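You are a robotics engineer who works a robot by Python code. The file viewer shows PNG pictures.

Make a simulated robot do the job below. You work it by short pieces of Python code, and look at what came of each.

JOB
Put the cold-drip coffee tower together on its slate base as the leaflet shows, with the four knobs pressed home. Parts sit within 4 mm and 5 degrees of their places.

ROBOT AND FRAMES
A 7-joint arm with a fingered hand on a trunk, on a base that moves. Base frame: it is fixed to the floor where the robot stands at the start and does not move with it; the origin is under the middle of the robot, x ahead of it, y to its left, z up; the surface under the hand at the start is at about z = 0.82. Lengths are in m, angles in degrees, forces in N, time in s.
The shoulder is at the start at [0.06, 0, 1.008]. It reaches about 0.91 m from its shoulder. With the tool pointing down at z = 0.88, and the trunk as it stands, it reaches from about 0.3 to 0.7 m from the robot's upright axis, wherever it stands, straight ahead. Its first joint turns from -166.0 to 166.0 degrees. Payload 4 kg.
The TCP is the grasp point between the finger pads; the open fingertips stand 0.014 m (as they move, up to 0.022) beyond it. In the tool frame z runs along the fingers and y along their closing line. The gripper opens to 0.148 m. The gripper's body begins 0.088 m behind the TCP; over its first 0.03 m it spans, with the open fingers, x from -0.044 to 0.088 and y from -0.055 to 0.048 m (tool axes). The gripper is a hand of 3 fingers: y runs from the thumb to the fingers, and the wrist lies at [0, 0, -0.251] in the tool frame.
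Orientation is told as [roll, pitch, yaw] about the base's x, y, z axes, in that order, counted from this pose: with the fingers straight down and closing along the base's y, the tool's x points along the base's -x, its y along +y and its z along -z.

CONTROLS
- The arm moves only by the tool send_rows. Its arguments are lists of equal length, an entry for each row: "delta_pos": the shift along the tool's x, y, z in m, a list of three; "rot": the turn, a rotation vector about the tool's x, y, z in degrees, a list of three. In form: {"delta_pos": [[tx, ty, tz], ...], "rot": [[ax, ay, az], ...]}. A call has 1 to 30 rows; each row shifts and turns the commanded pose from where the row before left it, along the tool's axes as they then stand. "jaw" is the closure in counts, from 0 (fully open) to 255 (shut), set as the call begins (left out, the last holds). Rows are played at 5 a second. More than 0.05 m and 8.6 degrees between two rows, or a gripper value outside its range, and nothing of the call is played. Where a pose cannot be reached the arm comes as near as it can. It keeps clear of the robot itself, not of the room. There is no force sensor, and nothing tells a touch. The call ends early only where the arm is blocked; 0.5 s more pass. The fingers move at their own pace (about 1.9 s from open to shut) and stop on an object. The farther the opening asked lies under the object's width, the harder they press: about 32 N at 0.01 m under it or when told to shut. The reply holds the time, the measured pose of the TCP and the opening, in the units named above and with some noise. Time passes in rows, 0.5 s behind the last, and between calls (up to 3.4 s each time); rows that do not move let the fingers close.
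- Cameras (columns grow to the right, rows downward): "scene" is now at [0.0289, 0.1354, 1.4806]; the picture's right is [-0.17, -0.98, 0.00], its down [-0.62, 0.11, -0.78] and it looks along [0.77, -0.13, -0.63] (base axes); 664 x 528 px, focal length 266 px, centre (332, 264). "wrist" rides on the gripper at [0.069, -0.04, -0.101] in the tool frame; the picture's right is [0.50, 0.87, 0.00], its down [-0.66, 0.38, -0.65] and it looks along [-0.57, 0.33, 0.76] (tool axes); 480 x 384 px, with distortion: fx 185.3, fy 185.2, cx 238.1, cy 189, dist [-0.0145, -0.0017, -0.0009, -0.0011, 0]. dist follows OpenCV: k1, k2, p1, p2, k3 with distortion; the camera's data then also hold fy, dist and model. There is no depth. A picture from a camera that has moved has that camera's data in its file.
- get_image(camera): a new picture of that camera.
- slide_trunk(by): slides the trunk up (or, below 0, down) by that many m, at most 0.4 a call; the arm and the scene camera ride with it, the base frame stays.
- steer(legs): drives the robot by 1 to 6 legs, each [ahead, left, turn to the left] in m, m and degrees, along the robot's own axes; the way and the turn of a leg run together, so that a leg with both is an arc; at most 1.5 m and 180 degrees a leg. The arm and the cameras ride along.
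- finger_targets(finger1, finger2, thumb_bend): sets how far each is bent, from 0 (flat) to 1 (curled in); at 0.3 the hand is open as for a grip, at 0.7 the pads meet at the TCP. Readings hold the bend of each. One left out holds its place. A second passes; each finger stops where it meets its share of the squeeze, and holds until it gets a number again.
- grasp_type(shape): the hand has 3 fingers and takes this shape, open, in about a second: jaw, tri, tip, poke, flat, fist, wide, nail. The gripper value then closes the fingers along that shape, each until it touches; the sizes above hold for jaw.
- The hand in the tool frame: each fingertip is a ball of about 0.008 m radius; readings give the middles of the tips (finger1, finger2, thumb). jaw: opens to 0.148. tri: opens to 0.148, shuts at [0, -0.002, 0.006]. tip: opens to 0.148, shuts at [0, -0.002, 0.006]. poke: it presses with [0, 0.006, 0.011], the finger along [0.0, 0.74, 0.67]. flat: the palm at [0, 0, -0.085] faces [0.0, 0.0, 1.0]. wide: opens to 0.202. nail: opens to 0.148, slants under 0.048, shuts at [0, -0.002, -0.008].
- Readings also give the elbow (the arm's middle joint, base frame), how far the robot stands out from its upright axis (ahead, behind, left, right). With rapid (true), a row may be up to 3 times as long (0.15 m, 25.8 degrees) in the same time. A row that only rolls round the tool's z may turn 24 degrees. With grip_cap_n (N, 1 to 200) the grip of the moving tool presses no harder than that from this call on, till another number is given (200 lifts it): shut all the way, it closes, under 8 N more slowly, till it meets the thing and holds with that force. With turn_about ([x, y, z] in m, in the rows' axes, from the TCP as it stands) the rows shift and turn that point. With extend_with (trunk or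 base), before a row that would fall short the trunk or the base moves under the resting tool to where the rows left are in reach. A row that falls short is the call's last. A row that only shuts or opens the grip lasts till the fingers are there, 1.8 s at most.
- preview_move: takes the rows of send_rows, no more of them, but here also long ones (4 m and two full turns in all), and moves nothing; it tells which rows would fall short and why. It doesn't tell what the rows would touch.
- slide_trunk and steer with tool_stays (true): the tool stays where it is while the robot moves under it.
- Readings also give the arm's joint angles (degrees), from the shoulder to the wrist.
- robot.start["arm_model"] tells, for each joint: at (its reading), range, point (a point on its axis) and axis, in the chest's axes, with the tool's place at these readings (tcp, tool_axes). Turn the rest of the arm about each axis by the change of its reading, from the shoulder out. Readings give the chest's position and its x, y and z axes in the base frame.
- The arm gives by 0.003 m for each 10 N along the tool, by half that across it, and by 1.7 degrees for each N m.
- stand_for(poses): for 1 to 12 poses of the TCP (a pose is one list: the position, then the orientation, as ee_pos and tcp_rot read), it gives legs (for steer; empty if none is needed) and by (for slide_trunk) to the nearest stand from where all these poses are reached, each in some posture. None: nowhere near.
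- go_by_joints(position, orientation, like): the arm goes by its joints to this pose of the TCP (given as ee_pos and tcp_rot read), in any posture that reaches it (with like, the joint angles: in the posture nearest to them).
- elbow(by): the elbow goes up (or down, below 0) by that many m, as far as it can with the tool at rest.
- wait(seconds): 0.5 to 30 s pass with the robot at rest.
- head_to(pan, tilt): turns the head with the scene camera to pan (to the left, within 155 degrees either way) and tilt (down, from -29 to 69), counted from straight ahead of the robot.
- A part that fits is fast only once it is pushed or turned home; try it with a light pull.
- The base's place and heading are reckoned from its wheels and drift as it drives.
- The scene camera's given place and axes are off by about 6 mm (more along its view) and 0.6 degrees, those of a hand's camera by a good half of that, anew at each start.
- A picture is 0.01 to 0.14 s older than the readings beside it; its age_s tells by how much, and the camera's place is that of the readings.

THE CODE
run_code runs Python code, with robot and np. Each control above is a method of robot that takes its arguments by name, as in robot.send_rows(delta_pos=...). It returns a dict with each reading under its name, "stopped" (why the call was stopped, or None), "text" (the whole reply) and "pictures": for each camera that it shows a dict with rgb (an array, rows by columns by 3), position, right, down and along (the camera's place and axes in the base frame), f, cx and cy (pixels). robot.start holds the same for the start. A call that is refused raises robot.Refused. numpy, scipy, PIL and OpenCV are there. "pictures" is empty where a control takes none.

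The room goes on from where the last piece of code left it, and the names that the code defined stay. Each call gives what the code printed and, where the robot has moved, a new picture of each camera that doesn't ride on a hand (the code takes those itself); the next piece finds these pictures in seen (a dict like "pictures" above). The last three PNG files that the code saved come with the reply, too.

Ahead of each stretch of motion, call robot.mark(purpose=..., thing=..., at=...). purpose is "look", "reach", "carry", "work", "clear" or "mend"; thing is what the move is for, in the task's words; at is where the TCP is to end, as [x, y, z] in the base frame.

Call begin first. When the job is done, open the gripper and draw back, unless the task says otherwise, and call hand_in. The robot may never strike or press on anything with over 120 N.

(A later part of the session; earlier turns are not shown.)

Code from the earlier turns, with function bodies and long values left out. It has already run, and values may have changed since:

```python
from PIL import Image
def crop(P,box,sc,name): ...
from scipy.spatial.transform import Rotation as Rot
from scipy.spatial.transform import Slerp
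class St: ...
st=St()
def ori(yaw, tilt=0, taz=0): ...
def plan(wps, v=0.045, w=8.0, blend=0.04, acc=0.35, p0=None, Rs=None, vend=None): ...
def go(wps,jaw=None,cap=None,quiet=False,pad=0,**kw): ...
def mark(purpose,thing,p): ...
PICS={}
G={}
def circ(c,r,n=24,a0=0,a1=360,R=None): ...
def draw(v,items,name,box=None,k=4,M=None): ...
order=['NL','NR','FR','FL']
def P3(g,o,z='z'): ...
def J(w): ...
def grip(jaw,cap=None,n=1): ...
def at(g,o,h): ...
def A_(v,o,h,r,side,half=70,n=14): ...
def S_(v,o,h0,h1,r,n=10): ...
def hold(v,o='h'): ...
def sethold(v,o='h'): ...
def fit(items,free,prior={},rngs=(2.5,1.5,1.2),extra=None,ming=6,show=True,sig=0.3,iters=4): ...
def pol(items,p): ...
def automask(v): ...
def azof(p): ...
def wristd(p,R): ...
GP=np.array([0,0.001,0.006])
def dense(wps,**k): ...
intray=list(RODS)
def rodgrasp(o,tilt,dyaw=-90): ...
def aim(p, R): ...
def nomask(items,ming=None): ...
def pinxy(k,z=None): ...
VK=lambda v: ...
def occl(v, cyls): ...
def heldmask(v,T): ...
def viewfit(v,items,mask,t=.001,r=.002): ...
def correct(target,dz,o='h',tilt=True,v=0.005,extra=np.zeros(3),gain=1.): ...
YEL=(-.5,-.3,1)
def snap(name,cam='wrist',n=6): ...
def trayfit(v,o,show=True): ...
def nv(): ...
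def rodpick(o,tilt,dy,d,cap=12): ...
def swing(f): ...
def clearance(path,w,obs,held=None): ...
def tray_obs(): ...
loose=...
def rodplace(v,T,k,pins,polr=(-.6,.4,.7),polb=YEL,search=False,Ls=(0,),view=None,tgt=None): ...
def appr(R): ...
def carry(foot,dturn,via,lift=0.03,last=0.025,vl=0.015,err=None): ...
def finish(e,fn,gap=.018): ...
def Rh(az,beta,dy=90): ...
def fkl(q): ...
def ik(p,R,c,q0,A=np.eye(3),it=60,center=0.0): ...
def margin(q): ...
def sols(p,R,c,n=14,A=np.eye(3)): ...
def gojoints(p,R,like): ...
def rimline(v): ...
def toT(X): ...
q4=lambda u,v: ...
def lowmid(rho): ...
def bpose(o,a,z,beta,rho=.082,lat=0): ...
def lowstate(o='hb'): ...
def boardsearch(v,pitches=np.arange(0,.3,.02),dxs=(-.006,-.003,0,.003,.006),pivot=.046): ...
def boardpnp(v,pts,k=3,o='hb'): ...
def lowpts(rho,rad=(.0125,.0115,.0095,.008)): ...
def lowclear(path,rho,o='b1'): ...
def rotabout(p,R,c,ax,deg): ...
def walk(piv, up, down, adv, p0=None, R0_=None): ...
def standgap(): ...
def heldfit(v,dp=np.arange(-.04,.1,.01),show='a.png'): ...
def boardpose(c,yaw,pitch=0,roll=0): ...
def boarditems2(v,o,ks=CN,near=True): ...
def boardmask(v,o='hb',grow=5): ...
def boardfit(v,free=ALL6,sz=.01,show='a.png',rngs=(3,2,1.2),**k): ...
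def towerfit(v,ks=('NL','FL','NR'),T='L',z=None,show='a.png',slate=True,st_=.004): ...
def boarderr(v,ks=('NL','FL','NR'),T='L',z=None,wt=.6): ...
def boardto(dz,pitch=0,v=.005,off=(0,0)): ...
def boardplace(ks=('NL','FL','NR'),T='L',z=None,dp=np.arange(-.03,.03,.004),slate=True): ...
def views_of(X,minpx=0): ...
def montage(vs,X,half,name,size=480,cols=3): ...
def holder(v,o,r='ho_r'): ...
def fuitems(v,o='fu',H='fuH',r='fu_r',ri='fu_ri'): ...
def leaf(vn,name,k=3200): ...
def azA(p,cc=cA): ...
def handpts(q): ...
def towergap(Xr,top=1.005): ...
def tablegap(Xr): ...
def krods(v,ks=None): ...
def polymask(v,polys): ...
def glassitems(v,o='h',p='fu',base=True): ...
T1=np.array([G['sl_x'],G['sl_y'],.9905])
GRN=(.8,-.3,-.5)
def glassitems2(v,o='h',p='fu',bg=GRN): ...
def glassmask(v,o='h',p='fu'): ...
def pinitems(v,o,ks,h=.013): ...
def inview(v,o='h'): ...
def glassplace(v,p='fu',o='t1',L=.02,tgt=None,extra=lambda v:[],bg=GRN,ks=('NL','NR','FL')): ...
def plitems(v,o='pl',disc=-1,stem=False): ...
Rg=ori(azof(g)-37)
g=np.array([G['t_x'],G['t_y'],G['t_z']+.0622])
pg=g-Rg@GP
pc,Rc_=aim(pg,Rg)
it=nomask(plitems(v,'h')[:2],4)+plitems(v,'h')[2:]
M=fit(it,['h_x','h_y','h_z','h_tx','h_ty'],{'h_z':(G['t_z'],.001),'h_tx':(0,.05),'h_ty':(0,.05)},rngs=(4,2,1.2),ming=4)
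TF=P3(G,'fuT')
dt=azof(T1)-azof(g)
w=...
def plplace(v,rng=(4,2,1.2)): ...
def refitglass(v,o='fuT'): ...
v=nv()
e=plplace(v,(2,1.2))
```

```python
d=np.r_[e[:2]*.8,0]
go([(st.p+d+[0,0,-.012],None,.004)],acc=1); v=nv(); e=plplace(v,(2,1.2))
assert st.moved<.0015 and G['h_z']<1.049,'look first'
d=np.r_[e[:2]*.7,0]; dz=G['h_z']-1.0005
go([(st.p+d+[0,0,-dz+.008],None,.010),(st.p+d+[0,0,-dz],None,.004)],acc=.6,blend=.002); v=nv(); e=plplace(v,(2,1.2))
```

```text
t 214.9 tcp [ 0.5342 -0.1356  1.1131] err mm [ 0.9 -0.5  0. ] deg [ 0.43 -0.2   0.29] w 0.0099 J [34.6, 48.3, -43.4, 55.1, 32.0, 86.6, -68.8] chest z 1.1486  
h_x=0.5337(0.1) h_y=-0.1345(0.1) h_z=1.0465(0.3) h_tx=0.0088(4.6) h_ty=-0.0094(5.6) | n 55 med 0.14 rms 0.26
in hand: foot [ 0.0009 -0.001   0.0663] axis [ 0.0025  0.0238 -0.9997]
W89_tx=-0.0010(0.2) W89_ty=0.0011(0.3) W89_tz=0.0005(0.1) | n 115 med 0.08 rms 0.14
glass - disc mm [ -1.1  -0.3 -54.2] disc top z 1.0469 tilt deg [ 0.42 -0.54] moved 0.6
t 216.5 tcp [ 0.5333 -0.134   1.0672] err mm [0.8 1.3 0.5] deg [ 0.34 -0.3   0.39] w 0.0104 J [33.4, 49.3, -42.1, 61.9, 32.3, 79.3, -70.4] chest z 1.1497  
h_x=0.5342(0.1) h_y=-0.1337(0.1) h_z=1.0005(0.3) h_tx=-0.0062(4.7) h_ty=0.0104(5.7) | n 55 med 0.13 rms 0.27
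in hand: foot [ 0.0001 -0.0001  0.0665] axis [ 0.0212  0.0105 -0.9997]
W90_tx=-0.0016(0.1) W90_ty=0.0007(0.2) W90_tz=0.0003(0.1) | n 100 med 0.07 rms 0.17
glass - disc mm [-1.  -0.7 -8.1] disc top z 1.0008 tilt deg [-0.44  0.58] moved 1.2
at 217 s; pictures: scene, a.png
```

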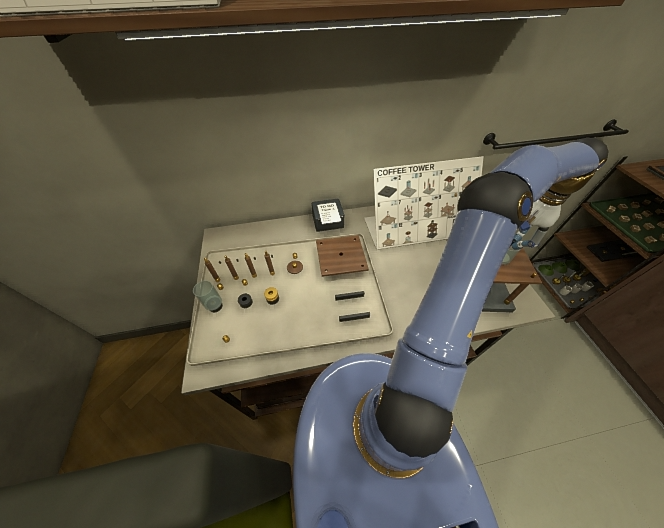

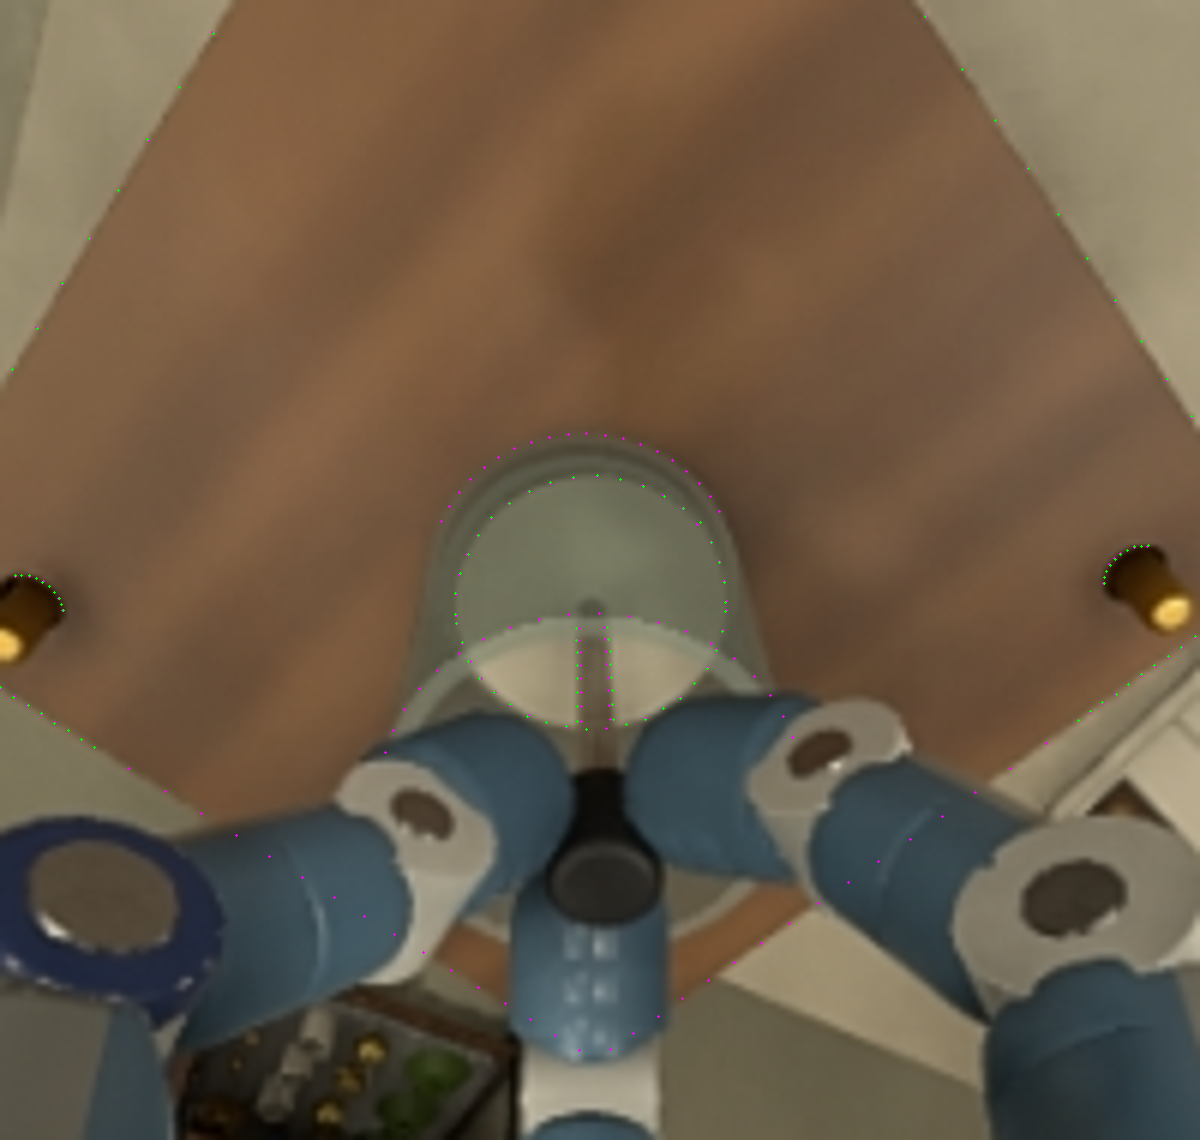

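```python
print(intray, loose.keys()); loose.pop('funnel'); loose.pop('plunger'); loose.pop('b1'); loose['tank']=([.641,.76,.8245],.118,.032)
for o,t in(('K4',19),('K4',16)):
    print(o,t)
    for dy in(-40,-60,-75,-90,-105,-120,-135):
        pg,Rg=rodgrasp(o,t,dy); print(dy,round(wristd(pg+[0,0,.03],Rg),3),clearance(dense([(pg,Rg)],p0=pg-appr(Rg)*.055,Rs=Rg),0.038,[x for x in tray_obs() if x[0]!=o]))
for k in order:
    p=pinxy(k); p[2]=1.0135+.0917; az=azof(p)
    print(k,[(t,round(wristd(p-ori(az-115,t,az)@GP,ori(az-115,t,az)),3)) for t in(0,4,10,12,14)])
montage([x[0] for x in views_of([.641,.76,.89])[:6]],[.641,.76,.88],.085,'a.png',450)
```

```text
['K1', 'K2', 'K3', 'K4'] dict_keys(['plunger', 'valve', 'funnel', 'tank', 'lid', 'b1', 'b2'])
K4 19
-40 0.631 {'K3': -8, 'tank': 13}
-60 0.63 {'K3': 7}
-75 0.63 {'K3': 18}
-90 0.63 {'K3': 28, 'tank': 24}
-105 0.63 {'K3': 23, 'tank': 11}
-120 0.63 {'K3': 10, 'tank': 2}
-135 0.631 {'K3': -4, 'tank': 0}
K4 16
-40 0.644 {'K3': -9, 'tank': 16}
-60 0.644 {'K3': 8}
-75 0.643 {'K3': 18}
-90 0.643 {'K3': 28, 'tank': 25}
-105 0.643 {'K3': 25, 'tank': 12}
-120 0.644 {'K3': 12, 'tank': 4}
-135 0.644 {'K3': -1, 'tank': 3}
NL [(0, np.float64(0.53)), (4, np.float64(0.514)), (10, np.float64(0.488)), (12, np.float64(0.479)), (14, np.float64(0.47))]
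NR [(0, np.float64(0.615)), (4, np.float64(0.598)), (10, np.float64(0.572)), (12, np.float64(0.563)), (14, np.float64(0.554))]
FR [(0, np.float64(0.704)), (4, np.float64(0.687)), (10, np.float64(0.661)), (12, np.float64(0.652)), (14, np.float64(0.643))]
FL [(0, np.float64(0.632)), (4, np.float64(0.615)), (10, np.float64(0.589)), (12, np.float64(0.58)), (14, np.float64(0.571))]
at 217 s; pictures: a.png
```

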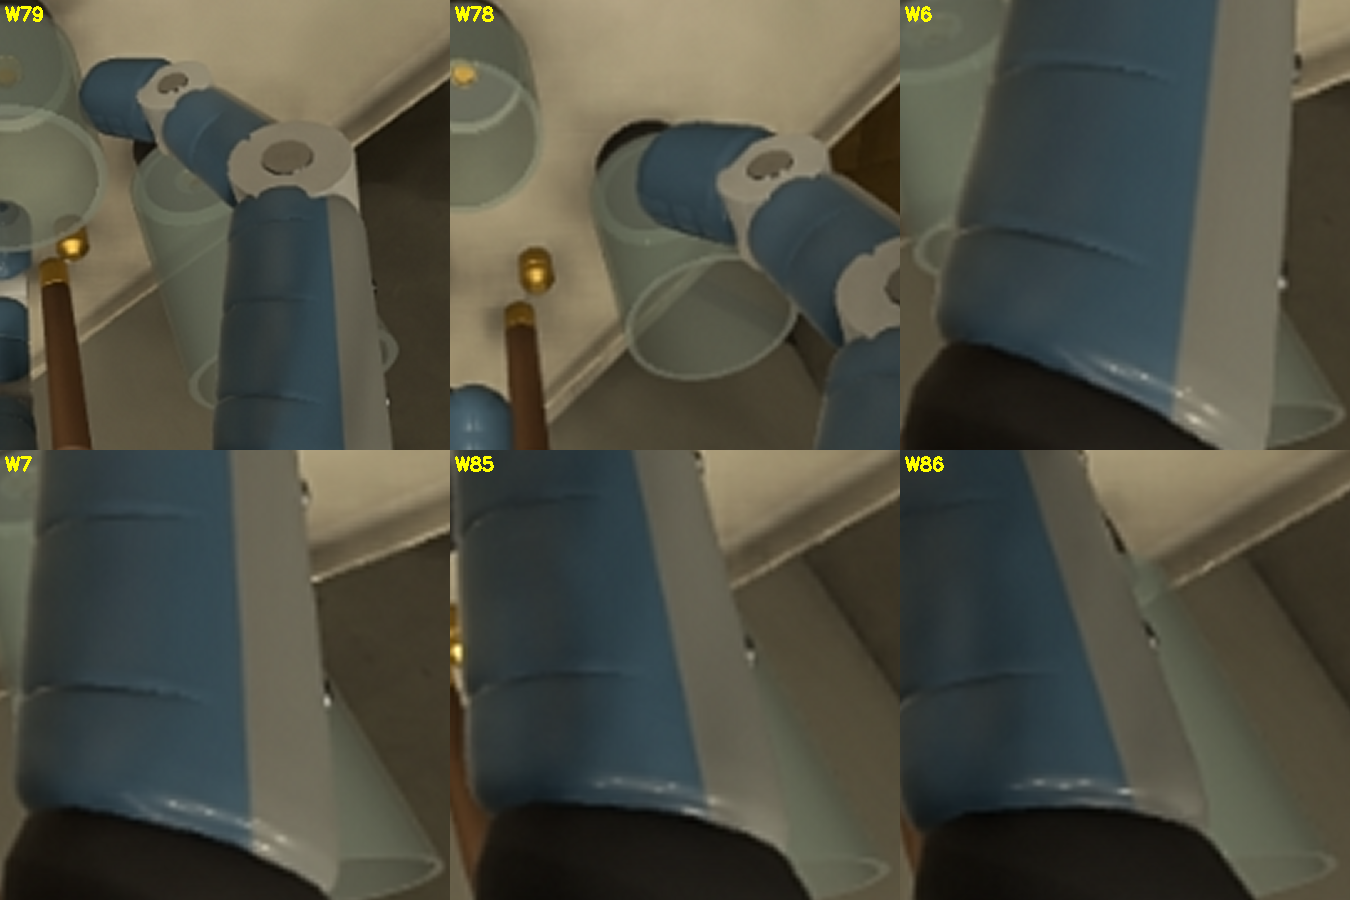

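```python
G.update(ta_x=.641,ta_y=.76,ta_z=.8508,ta_tx=0.,ta_ty=0.,taH=.085,ta_r=.029,ta_ri=.0265,ta_f=.003,ta_rd=.0285)
PICS['S_a2'].pop('mask',None)
vs=['W78','W5','S_a2','S17','S_b2']
def taitems(v): return pol(S_(v,'ta',.004,'taH','ta_r'),1)+A_(v,'ta','taH','ta_r','far',70)+pol(A_(v,'ta',0,'ta_r','near',40),-1)+pol(A_(v,'ta','taH','ta_r','near',55),-1)+pol(holder(v,'ta'),1)
its=sum([taitems(v_) for v_ in vs],[])
M=fit(its,['ta_x','ta_y','taH','ta_r'],{},rngs=(4,2.5,1.5,1.2),ming=2.5)
ims=[Image.fromarray(draw(v_,its,None,M=M)).resize((500,600)) for v_ in vs]; ims.append(ims[0])
Image.fromarray(np.vstack([np.hstack(ims[:3]),np.hstack(ims[3:])])).save('a.png')
G['pt_r']=.0028; G['pt_z']=.013
for k in order: p=pinxy(k); G.update({'p'+k+'_x':p[0],'p'+k+'_y':p[1]})
def pintop(v,k,o='t1',pre='p'): return nomask(pol([(v,lambda g,c:circ(np.array([g[pre+k+'_x'],g[pre+k+'_y'],g[o+'_z']+g['pt_z']]),g['pt_r'],14))],-1),6)
its=[]
for v_ in['W80','W81','W82','W83']: its+=pintop(v_,'NL')+pintop(v_,'NR')+pintop(v_,'FL')
for v_ in['W87','W88','W89']: its+=pintop(v_,'NR')+pintop(v_,'FL')
M=fit(its,['p'+k+'_'+a for k in('NL','NR','FL') for a in 'xy']+['pt_r','pt_z'],{'pt_z':(.013,.0005)},rngs=(2,1.2))
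for k in order: print(k,np.round((np.array([G['p'+k+'_x'],G['p'+k+'_y']])-pinxy(k)[:2])*1e3,2))
draw('W81',its,'b.png',(110,0,370,170),5,M)
```

```text
ta_x=0.6433(0.1) ta_y=0.7593(0.1) taH=0.0867(0.2) ta_r=0.0288(0.1) | n 274 med 0.15 rms 0.28
pNL_x=0.4846(0.0) pNL_y=-0.0542(0.0) pNR_x=0.4526(0.1) pNR_y=-0.1827(0.2) pFL_x=0.6131(0.2) pFL_y=-0.0852(0.1) pt_r=0.0027(0.0) pt_z=0.0135(0.2) | n 246 med 0.17 rms 0.23
NL [ 0.92 -0.09]
NR [ 0.22 -0.36]
FR [0. 0.]
FL [1.19 0.15]
at 217 s; pictures: a.png, b.png
```

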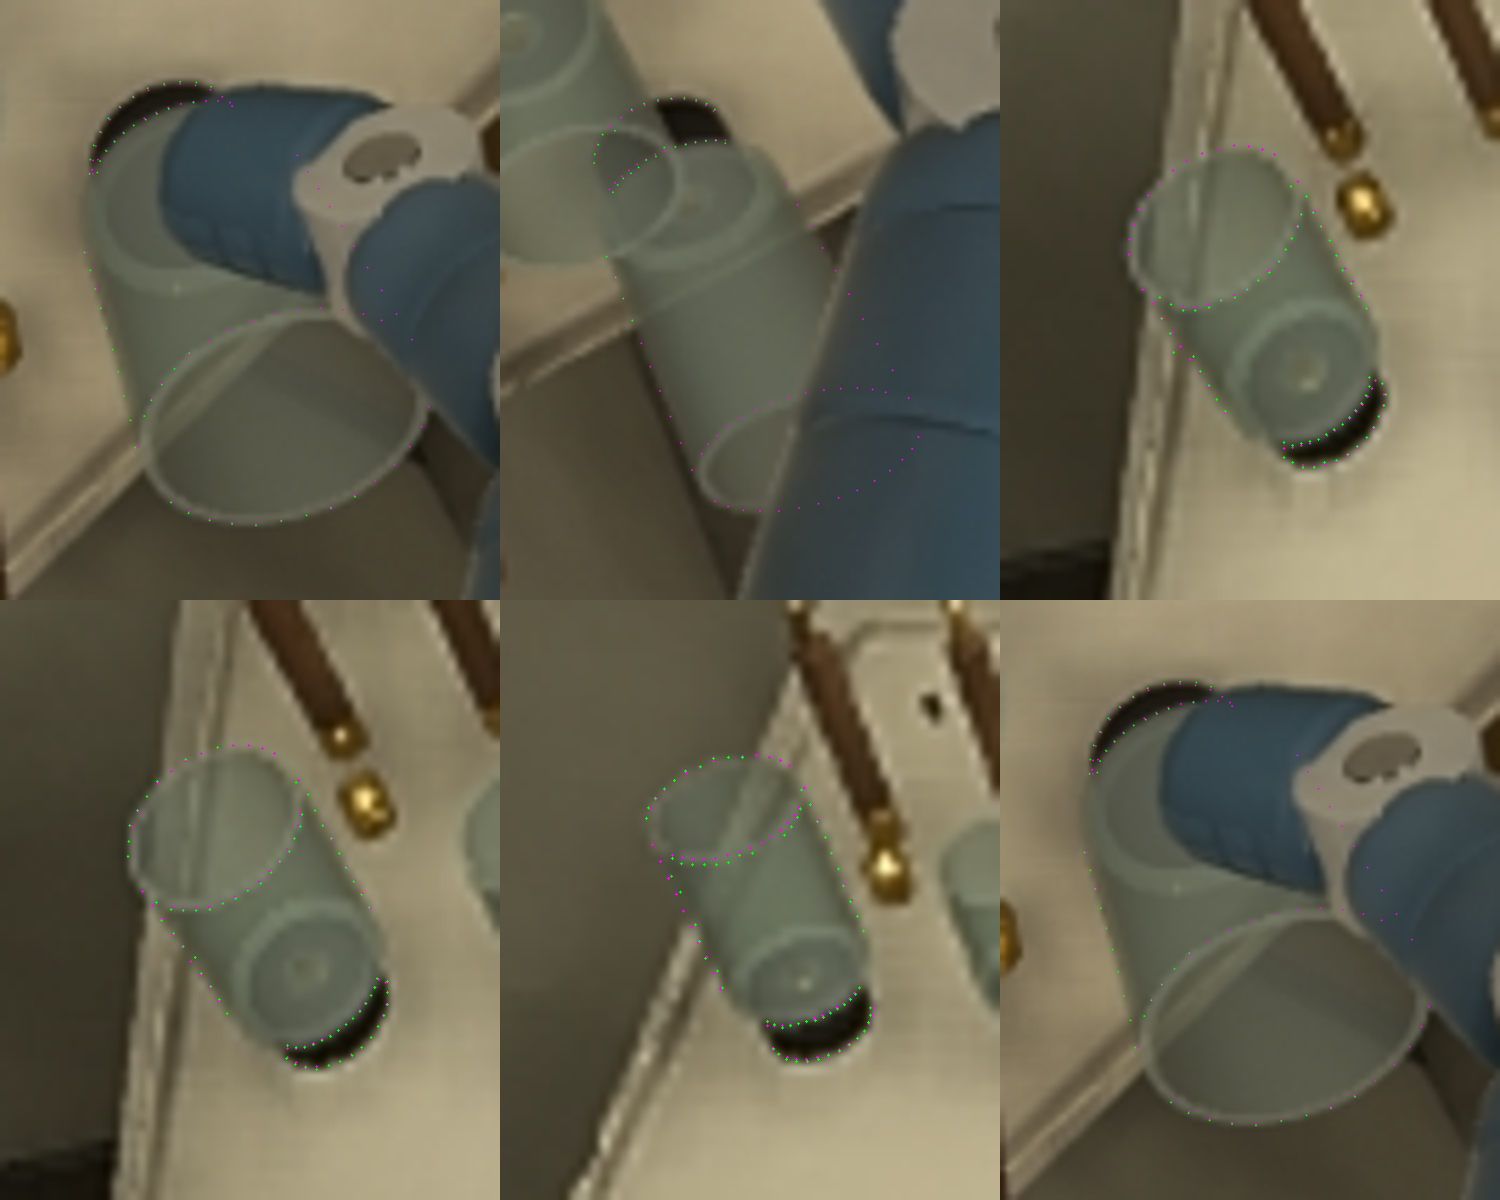

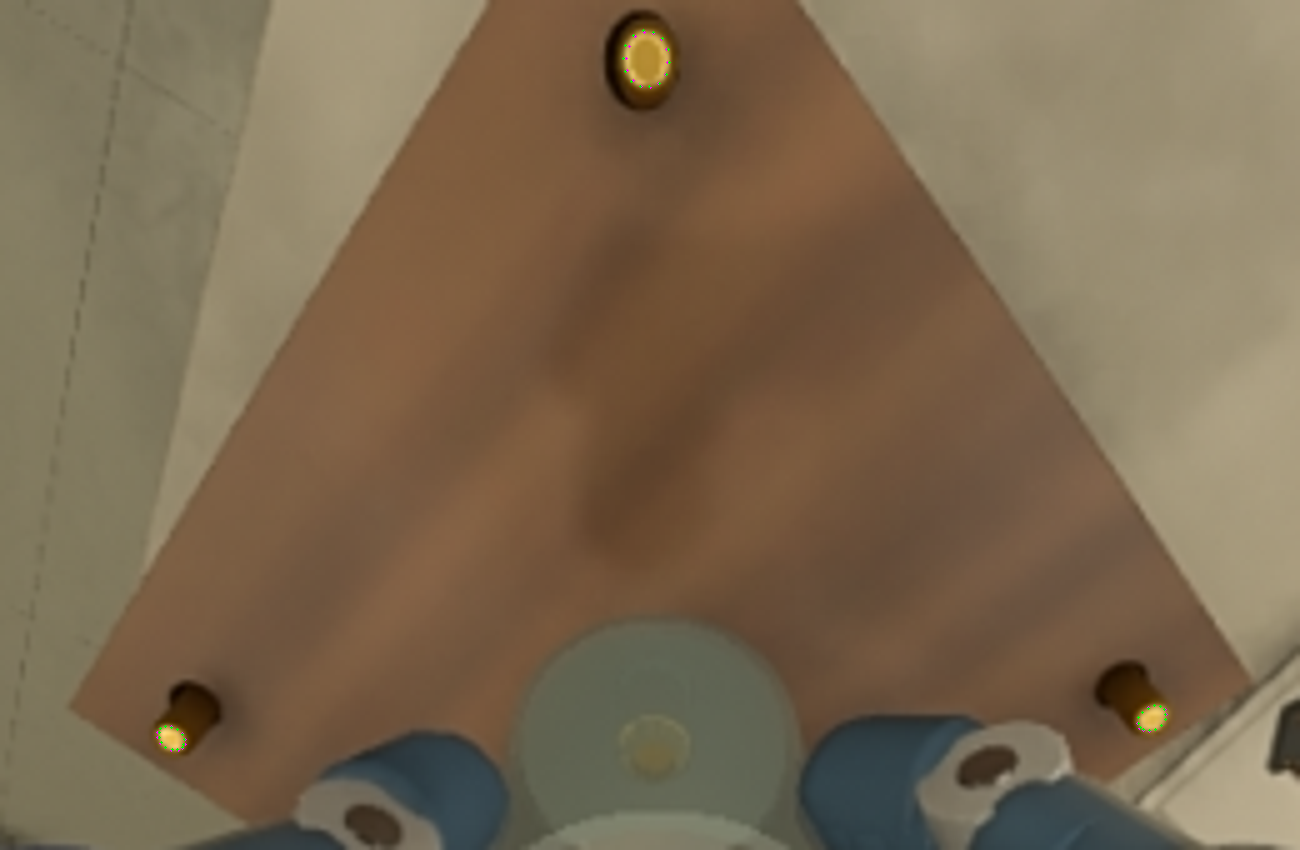

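```python
G['pFR_x']=G['pNR_x']+G['pFL_x']-G['pNL_x']; G['pFR_y']=G['pNR_y']+G['pFL_y']-G['pNL_y']
loose['tank']=([G['ta_x'],G['ta_y'],.8245],.114,.030)
def tohover(o,t,dy,out,via,jaw=None,d=.055):
    pg,Rg=rodgrasp(o,t,dy); a=appr(Rg); sl=Slerp([0,1],Rot.from_matrix([st.R,Rg]))
    w=out+[(np.array(p,float),sl(s).as_matrix()) for p,s in via]+[(pg-a*(d+.04),Rg),(pg-a*d,Rg,.022)]
    path=plan(w,blend=.035); print(len(path),'max wrist %.3f'%max(wristd(p,R) for p,R in path),clearance(dense(w),.038,tray_obs()+tower2_obs()))
    return w,pg
def tower2_obs(): return [('glass',np.r_[T1[:2],.9905],.0635,.026),('knob',np.r_[T1[:2],.9905],.079,.008)]+[(o,np.r_[G[o+'_x'],G[o+'_y'],.9905],h_,r_) for o in placedK for h_,r_ in((.104,.009),(.123,.004))]
placedK={}
w,pg=tohover('K4',19,-88,[(st.p+[0,0,.035],None,.018)],[([.545,.02,1.105],.15),([.62,.42,1.06],.62)])
mark('clear','plunger',st.p+[0,0,.035]); grip(J(.024))
mark('reach','short rod',pg); go(w,blend=.035,jaw=J(.024))
d=trayfit(nv(),'K4'); snap('S_a4','scene'); crop(PICS['S_a4'],(440,215,550,325),9,'b.png')
```

```text
26 max wrist 0.621 {'K4': 21, 'glass': 2, 'knob': 7}
t 218.0 tcp [ 0.5335 -0.1343  1.0654] err mm [ 1.   1.1 -1.3] deg [ 0.33 -0.2   0.29] w 0.0234 J [33.4, 49.4, -42.0, 61.9, 32.3, 79.2, -70.4] chest z 1.1496  
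  tips [[0.0161, 0.0098, 0.0062], [-0.0154, 0.0096, 0.0074], [-0.0008, -0.0187, 0.0064]] centre [ 0.0004 -0.0002  0.0067] rho 0.0186 [0.64, 0.64, 0.64]
t 223.6 tcp [0.7427 0.7514 0.9782] err mm [1.3 1.2 2.8] deg [-0.03 -0.04 -0.05] w 0.0235 J [-45.9, 59.2, -21.3, 53.4, 22.9, 51.4, -12.3] chest z 1.1478  
seen offset mm [0.9898 0.1727 0.    ] n 56
at 224 s; pictures: scene, a.png, b.png
```

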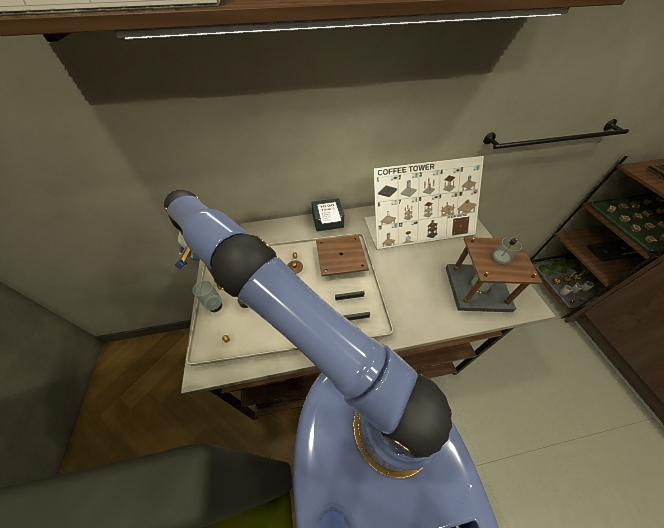

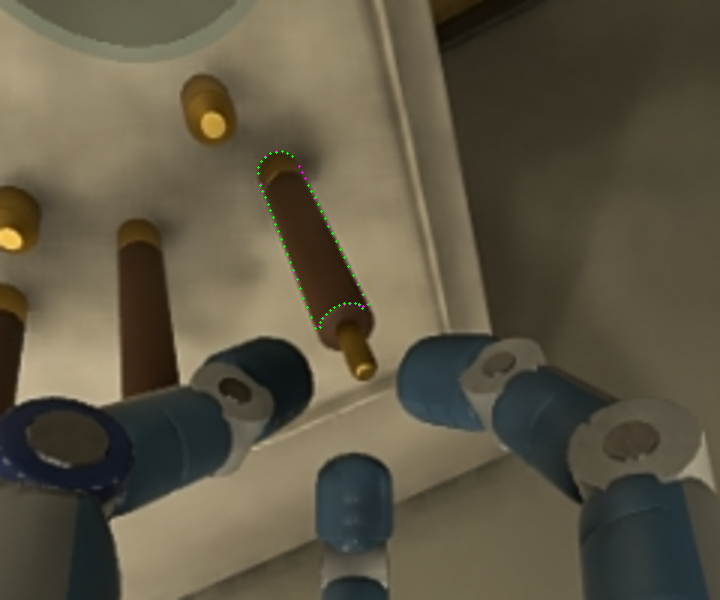

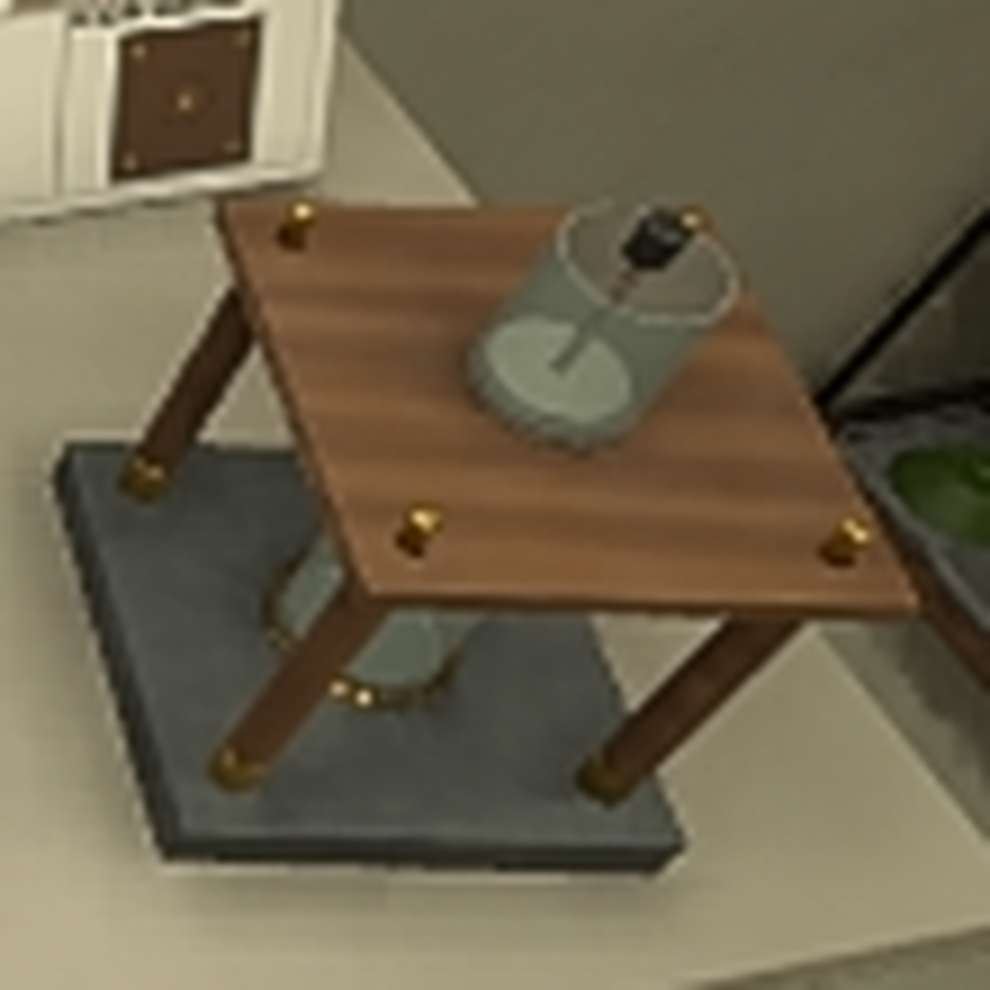

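```python
rodpick('K4',19,-88,d,cap=10)
print('in-hand tilt',np.degrees(np.arccos(-st.ha[2])))
```

```text
t 225.1 tcp [0.7518 0.7574 0.9216] err mm [0.7 1.3 2.8] deg [-0.01 -0.12 -0.09] w 0.0368 J [-44.4, 66.2, -19.8, 49.3, 23.2, 48.2, -12.1] chest z 1.1478  
seen offset mm [0.0308 0.6857 0.    ] n 54
rod - grip point mm [-1.0957  0.6023] z 0.9157641855980617
t 226.4 tcp [0.7515 0.7572 0.9217] err mm [0.5 1.1 2.9] deg [-0.01 -0.12 -0.09] w 0.0136 J [-44.4, 66.1, -19.8, 49.4, 23.2, 48.1, -12.1] chest z 1.1477  
  tips [[0.0141, 0.0078, 0.0061], [-0.0125, 0.007, 0.0059], [-0.0002, -0.012, 0.0063]] centre [0.001  0.0022 0.0061] rho 0.0143 [0.66, 0.66, 0.67]
h_x=0.7537(0.2) h_y=0.7598(0.1) h_z=0.8244(0.3) h_tx=0.0062(3.6) h_ty=-0.0045(1.7) | n 70 med 0.09 rms 0.16
axis - grip mm (tool) [-0.0362 -0.0013  0.    ] z0 0.8245
in hand: foot [ 0.002  -0.0283  0.0927] axis [-0.0198  0.329  -0.9441]
grip [0.0001 0.0019 0.006 ] L 0.09178373949653434
in-hand tilt 19.242233924254712
at 226 s; pictures: scene, b.png
```

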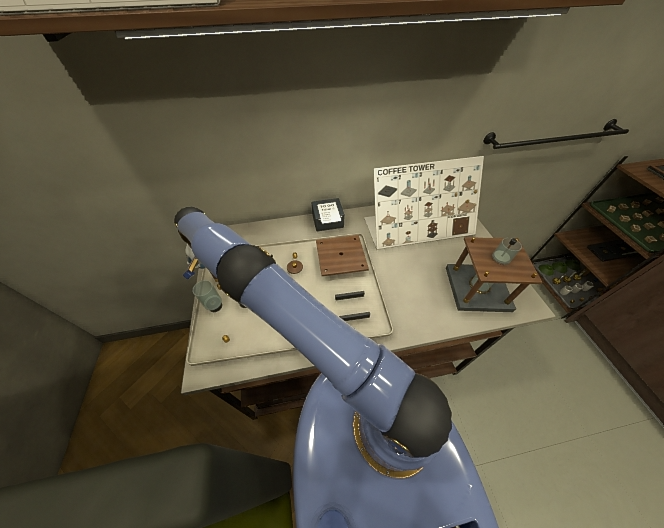

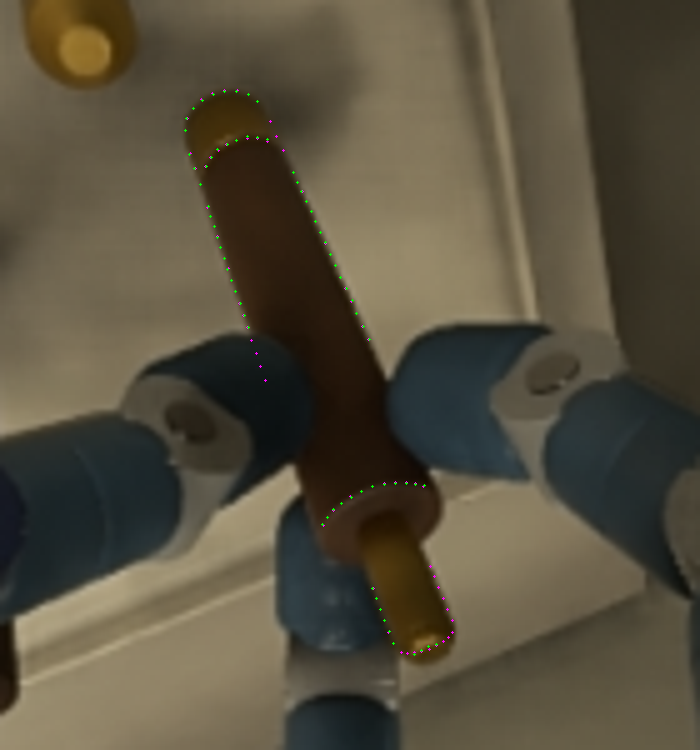

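```python
def pin2(k): return np.array([G['p'+k+'_x'],G['p'+k+'_y'],.9905])
def view2(v):
    m=heldmask(v,'K')|occl(v,[(b,b+[0,0,h_],r_+.002) for n,b,h_,r_ in tower2_obs()])
    return boarditems2(v,'t1',ks=())+pinitems(v,'t1',[k for k in order if k not in placedK.values()]),m
def kcarry(o,k,via,f=.25,lift=.03,last=.012):
    swing(f); dt=azof(pin2(k))-azof(np.array([G[o+'_x'],G[o+'_y'],0]))
    w=carry(pin2(k)+[0,0,.0235],dt,via,lift=lift,last=last)
    print(len(plan(w,blend=.035)),clearance(dense(w),.018,tray_obs()+tower2_obs()+[('pin'+j,pin2(j),.0135,.004) for j in order],held=(.104,.009))); return w
hp_,ha_=st.hp.copy(),st.ha.copy()
w=kcarry('K4','FR',[([.738,.738,.965],.02),([.69,.52,1.015],.22),([.64,.12,1.04],.66),([.622,-.085,1.032],.88)])
```

```text
max wrist dist 0.642
29 {'K3': 26, 'tank': 29, 'pinFR': 10, 'pinFL': 28}
at 226 s; pictures: none, as the robot has not moved
```

```python
mark('carry','short rod',w[-1][0]-[0,0,.0235]); go(w,blend=.035)
def kplace(k,search=False,Ls=(0,),polr=1): 
    v=nv(); return rodplace(v,'K',k,(),polr=polr,polb=YEL,search=search,Ls=Ls,view=view2,tgt=pin2(k))
e=kplace('FR',search=.1); print('in-hand tilt',np.degrees(np.arccos(-st.ha[2]))); crop(PICS[[k for k in PICS if k[0]=='W'][-1]],(0,0,480,384),3,'b.png')
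```

```text
t 232.7 tcp [ 0.582  -0.2108  1.1122] err mm [ 2.5 -0.7  1.1] deg [ 0.46 -0.35  0.05] w 0.0137 J [38.5, 56.1, -46.9, 41.8, 40.8, 78.3, -15.6] chest z 1.1487  
h_x=0.5830(0.1) h_y=-0.2132(0.2) h_z=1.0163(0.2) h_tx=0.0131(1.3) h_ty=-0.0003(2.7) | n 81 med 0.10 rms 0.28
axis - grip mm (tool) [0.1352 0.5527 0.1398] z0 1.0154
W94_tx=-0.0012(0.2) W94_ty=-0.0007(0.3) W94_tz=0.0013(0.3) | n 68 med 0.08 rms 0.14
in hand: foot [-0.     -0.0207  0.094 ] axis [ 0.0033  0.2549 -0.967 ]
pin - foot mm [ -0.6   0.2 -27.2] tilt deg [0.75 0.01] moved in hand mm 1.8
in-hand tilt 14.766676698885178
at 233 s; pictures: scene, a.png, b.png
```

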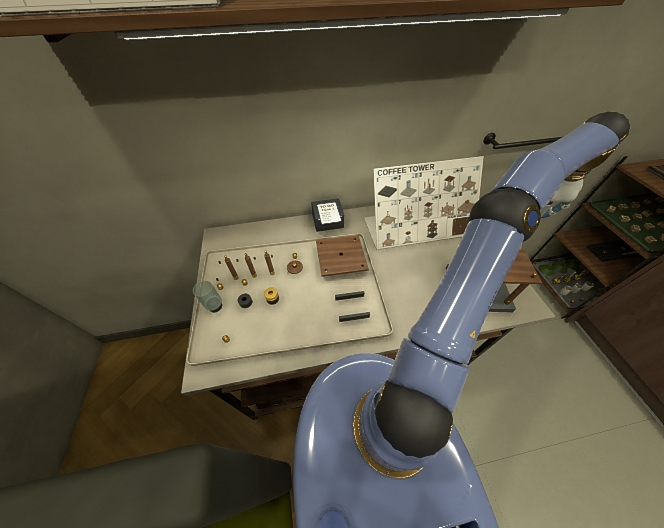

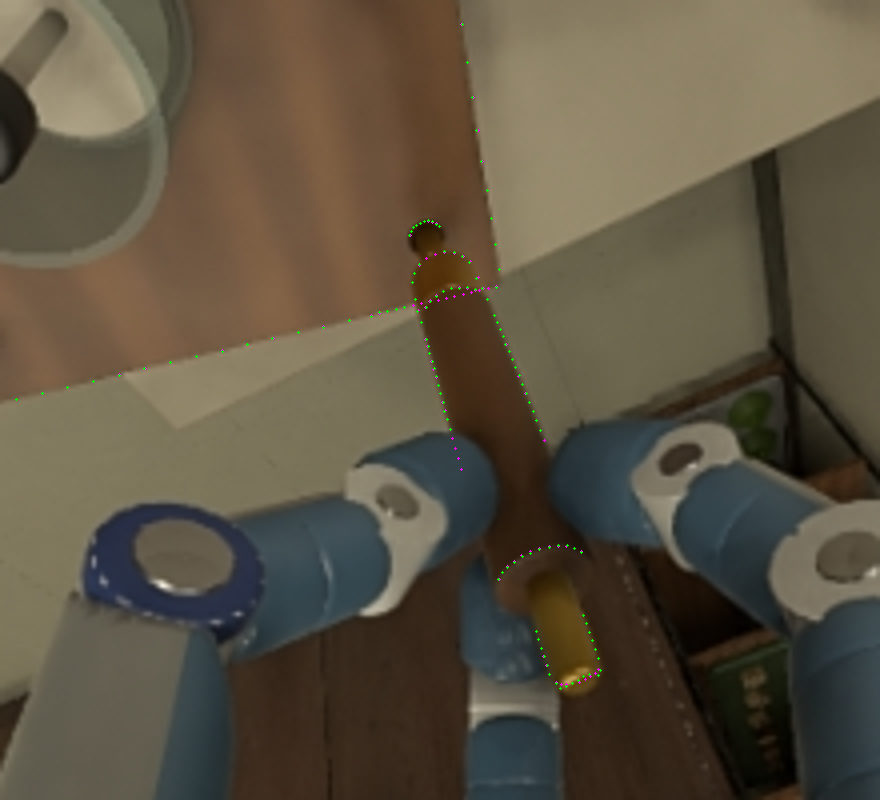

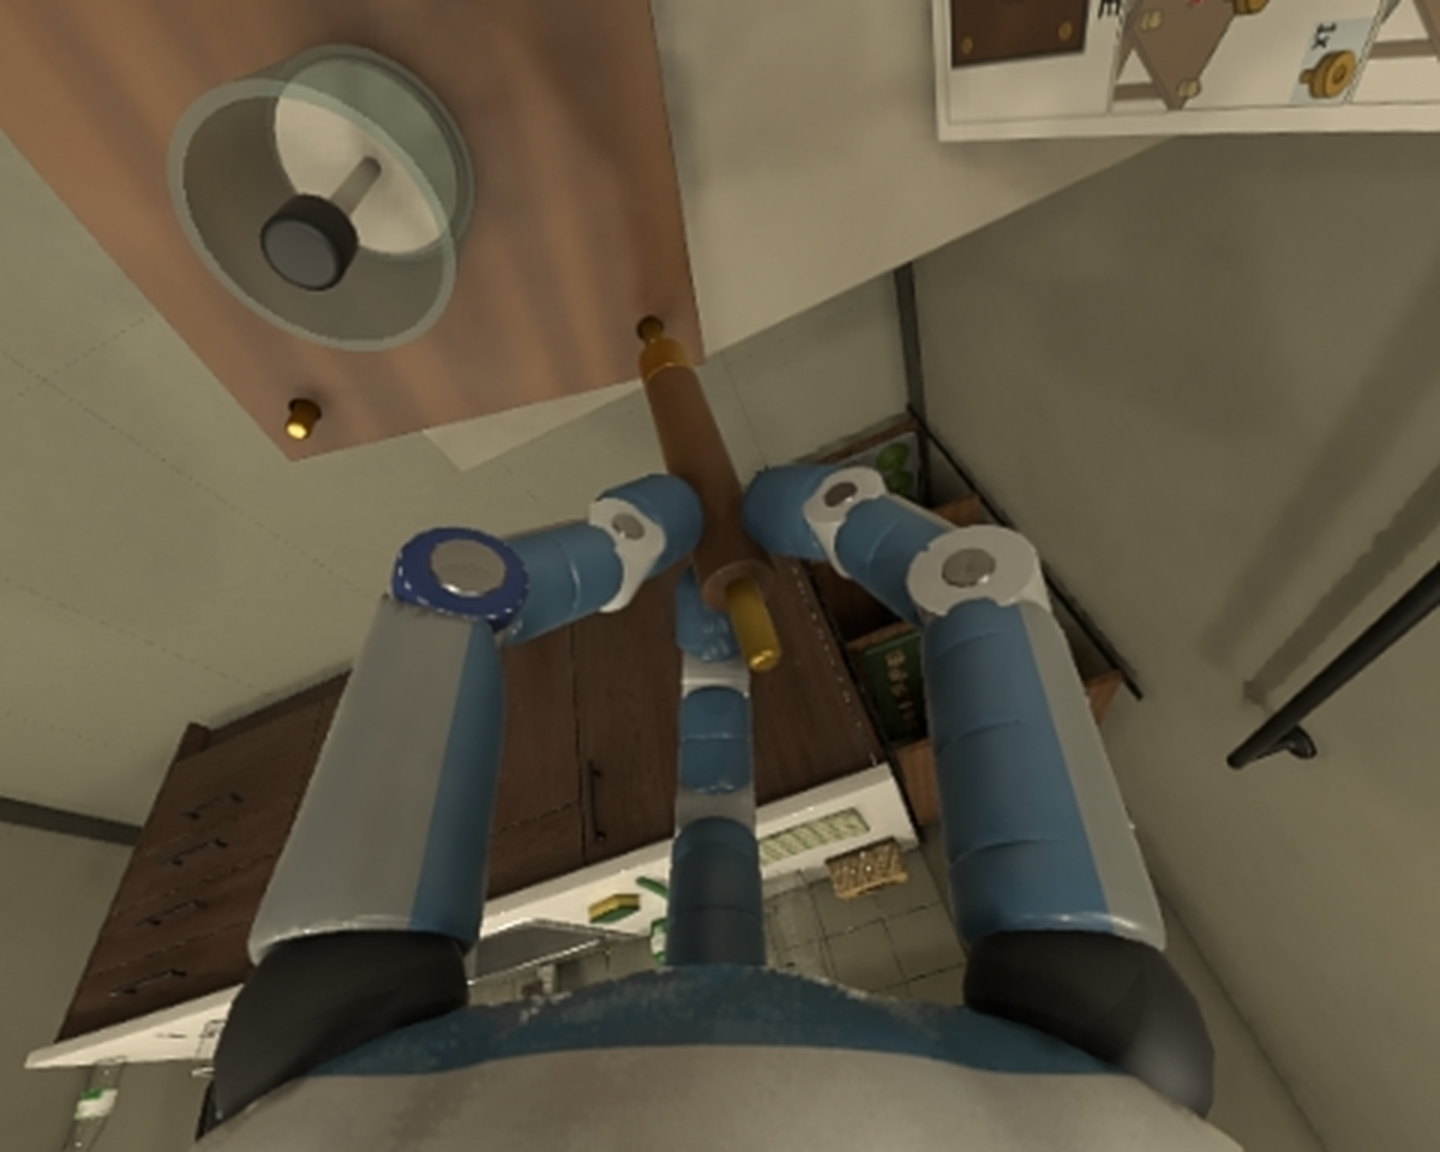

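```python
v='W94'; G.update(plT_x=G['fuT_x'],plT_y=G['fuT_y'],plT_z=1.0008,plT_tx=0.,plT_ty=0.)
it=nomask(A_(v,'fuT','fuH','fu_r','far',85,24)+A_(v,'fuT','fuH','fu_r','near',70,24)+A_(v,'fuT','fuH','fu_ri','far',85,24)+pol(A_(v,'fuT',0,'fu_rd','near',75,20),GRN),2)
M=fit(it,['fuT_'+a for a in('x','y','z','tx','ty')],{},rngs=(2.5,1.5,1.2))
it2=plitems(v,'plT'); M2=fit(it2,['plT_'+a for a in('x','y','z','tx','ty')],{},rngs=(3,1.5,1.2),ming=3); draw(v,it+it2,'b.png',M=M+M2)
e=finish(e,lambda:kplace('FR')); e=kplace('FR',Ls=(0,-.002,-.004))
```

```text
fuT_x=0.5323(0.1) fuT_y=-0.1341(0.1) fuT_z=0.9919(0.1) fuT_tx=-0.0098(1.5) fuT_ty=0.0001(1.6) | n 91 med 0.13 rms 0.23
plT_x=0.5328(0.1) plT_y=-0.1330(0.0) plT_z=1.0011(0.3) plT_tx=0.0038(1.5) plT_ty=-0.0005(1.0) | n 72 med 0.10 rms 0.20
shift mm [-0.6  0.2 -9.2] turn deg 0.75
t 233.6 tcp [ 0.5803 -0.2086  1.1044] err mm [2.7 1.4 2.5] deg [ 0.22 -0.29  0.05] w 0.0137 J [37.2, 54.9, -46.6, 46.8, 41.0, 74.8, -17.3] chest z 1.1487  
h_x=0.5830(0.1) h_y=-0.2129(0.2) h_z=1.0080(0.2) h_tx=-0.0001(1.4) h_ty=0.0067(2.6) | n 81 med 0.10 rms 0.34
axis - grip mm (tool) [0.301  0.4442 0.1188] z0 1.0078
W95_tx=-0.0014(0.2) W95_ty=-0.0004(0.3) W95_tz=-0.0004(0.2) | n 67 med 0.08 rms 0.12
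in hand: foot [-0.0001 -0.0205  0.0938] axis [ 0.0055  0.2523 -0.9676]
pin - foot mm [ -0.6  -0.4 -17.2] tilt deg [-0.06  0.43] moved in hand mm 0.3
t 234.9 tcp [ 0.578  -0.2098  1.0862] err mm [0.8 0.4 2.9] deg [ 0.01 -0.34  0.05] w 0.0154 J [36.3, 55.1, -46.1, 50.2, 41.1, 71.5, -18.6] chest z 1.1491  
h_x=0.5816(0.1) h_y=-0.2133(0.2) h_z=0.9914(0.2) h_tx=0.0004(1.5) h_ty=0.0060(2.7) | n 74 med 0.08 rms 0.27
axis - grip mm (tool) [0.4356 0.5954 0.161 ] z0 0.9902
W96_tx=-0.0009(0.2) W96_ty=-0.0003(0.3) W96_tz=0.0000(0.2) | n 56 med 0.05 rms 0.10
in hand: foot [ 0.0002 -0.0204  0.0925] axis [ 0.0039  0.2568 -0.9665]
pin - foot mm [ 0.4 -0.1 -1. ] tilt deg [-0.01  0.38] moved in hand mm 1.3
at 235 s; pictures: scene, b.png, a.png
```

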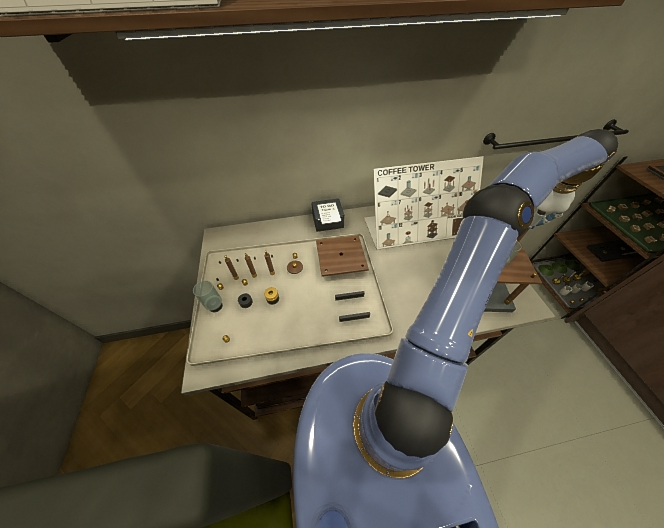

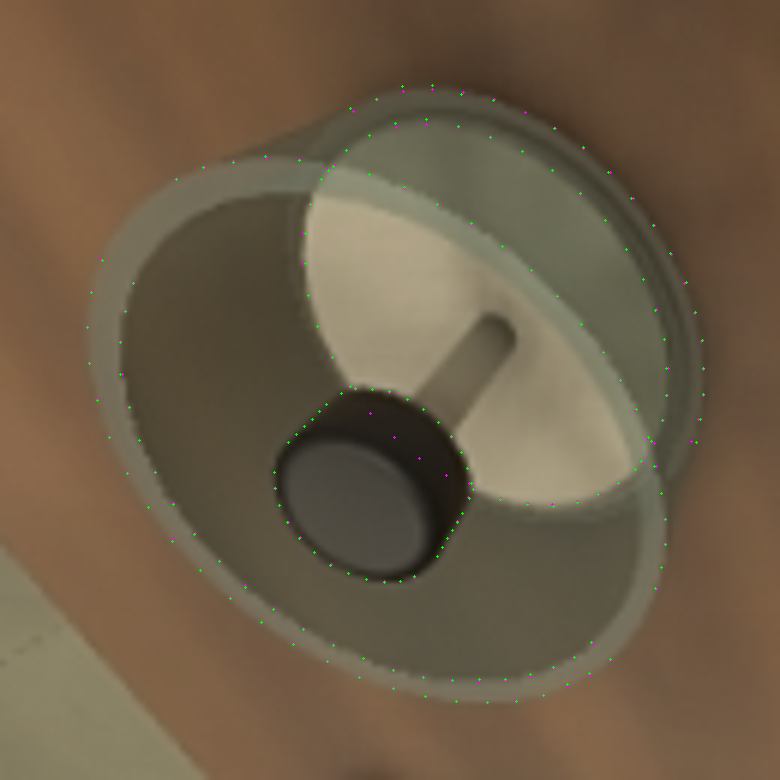

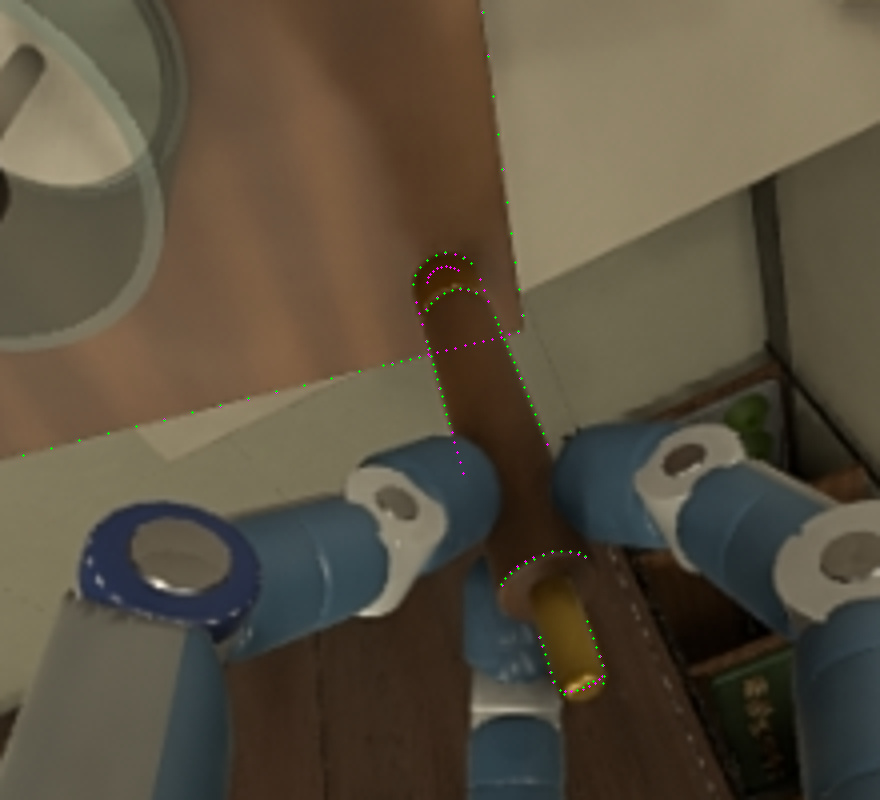

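```python
def options2(o,t,dys=(-45,-60,-75,-90,-105,-120)):
    for dy in dys:
        pg,Rg=rodgrasp(o,t,dy); print(dy,round(wristd(pg+[0,0,.03],Rg),3),clearance(dense([(pg,Rg)],p0=pg-appr(Rg)*.07,Rs=Rg),0.038,[x for x in tray_obs() if x[0]!=o]))
def kdone(o,k): G[o+'_x'],G[o+'_y']=G['h_x'],G['h_y']; placedK[o]=k
kdone('K4','FR'); options2('K3',7)
zt=st.R[:,2]
w,pg=tohover('K3',7,-80,[(st.p-zt*.05,None,.022)],[([.565,-.06,1.135],.15),([.63,.40,1.06],.66)])
```

```text
-45 0.644 {'K2': 0}
-60 0.644 {'K2': 12}
-75 0.644 {'K2': 23}
-90 0.644 {}
-105 0.644 {'K2': 27}
-120 0.644 {'K2': 15}
27 max wrist 0.644 {'K3': 21, 'K4': 4}
at 235 s; pictures: none, as the robot has not moved
```

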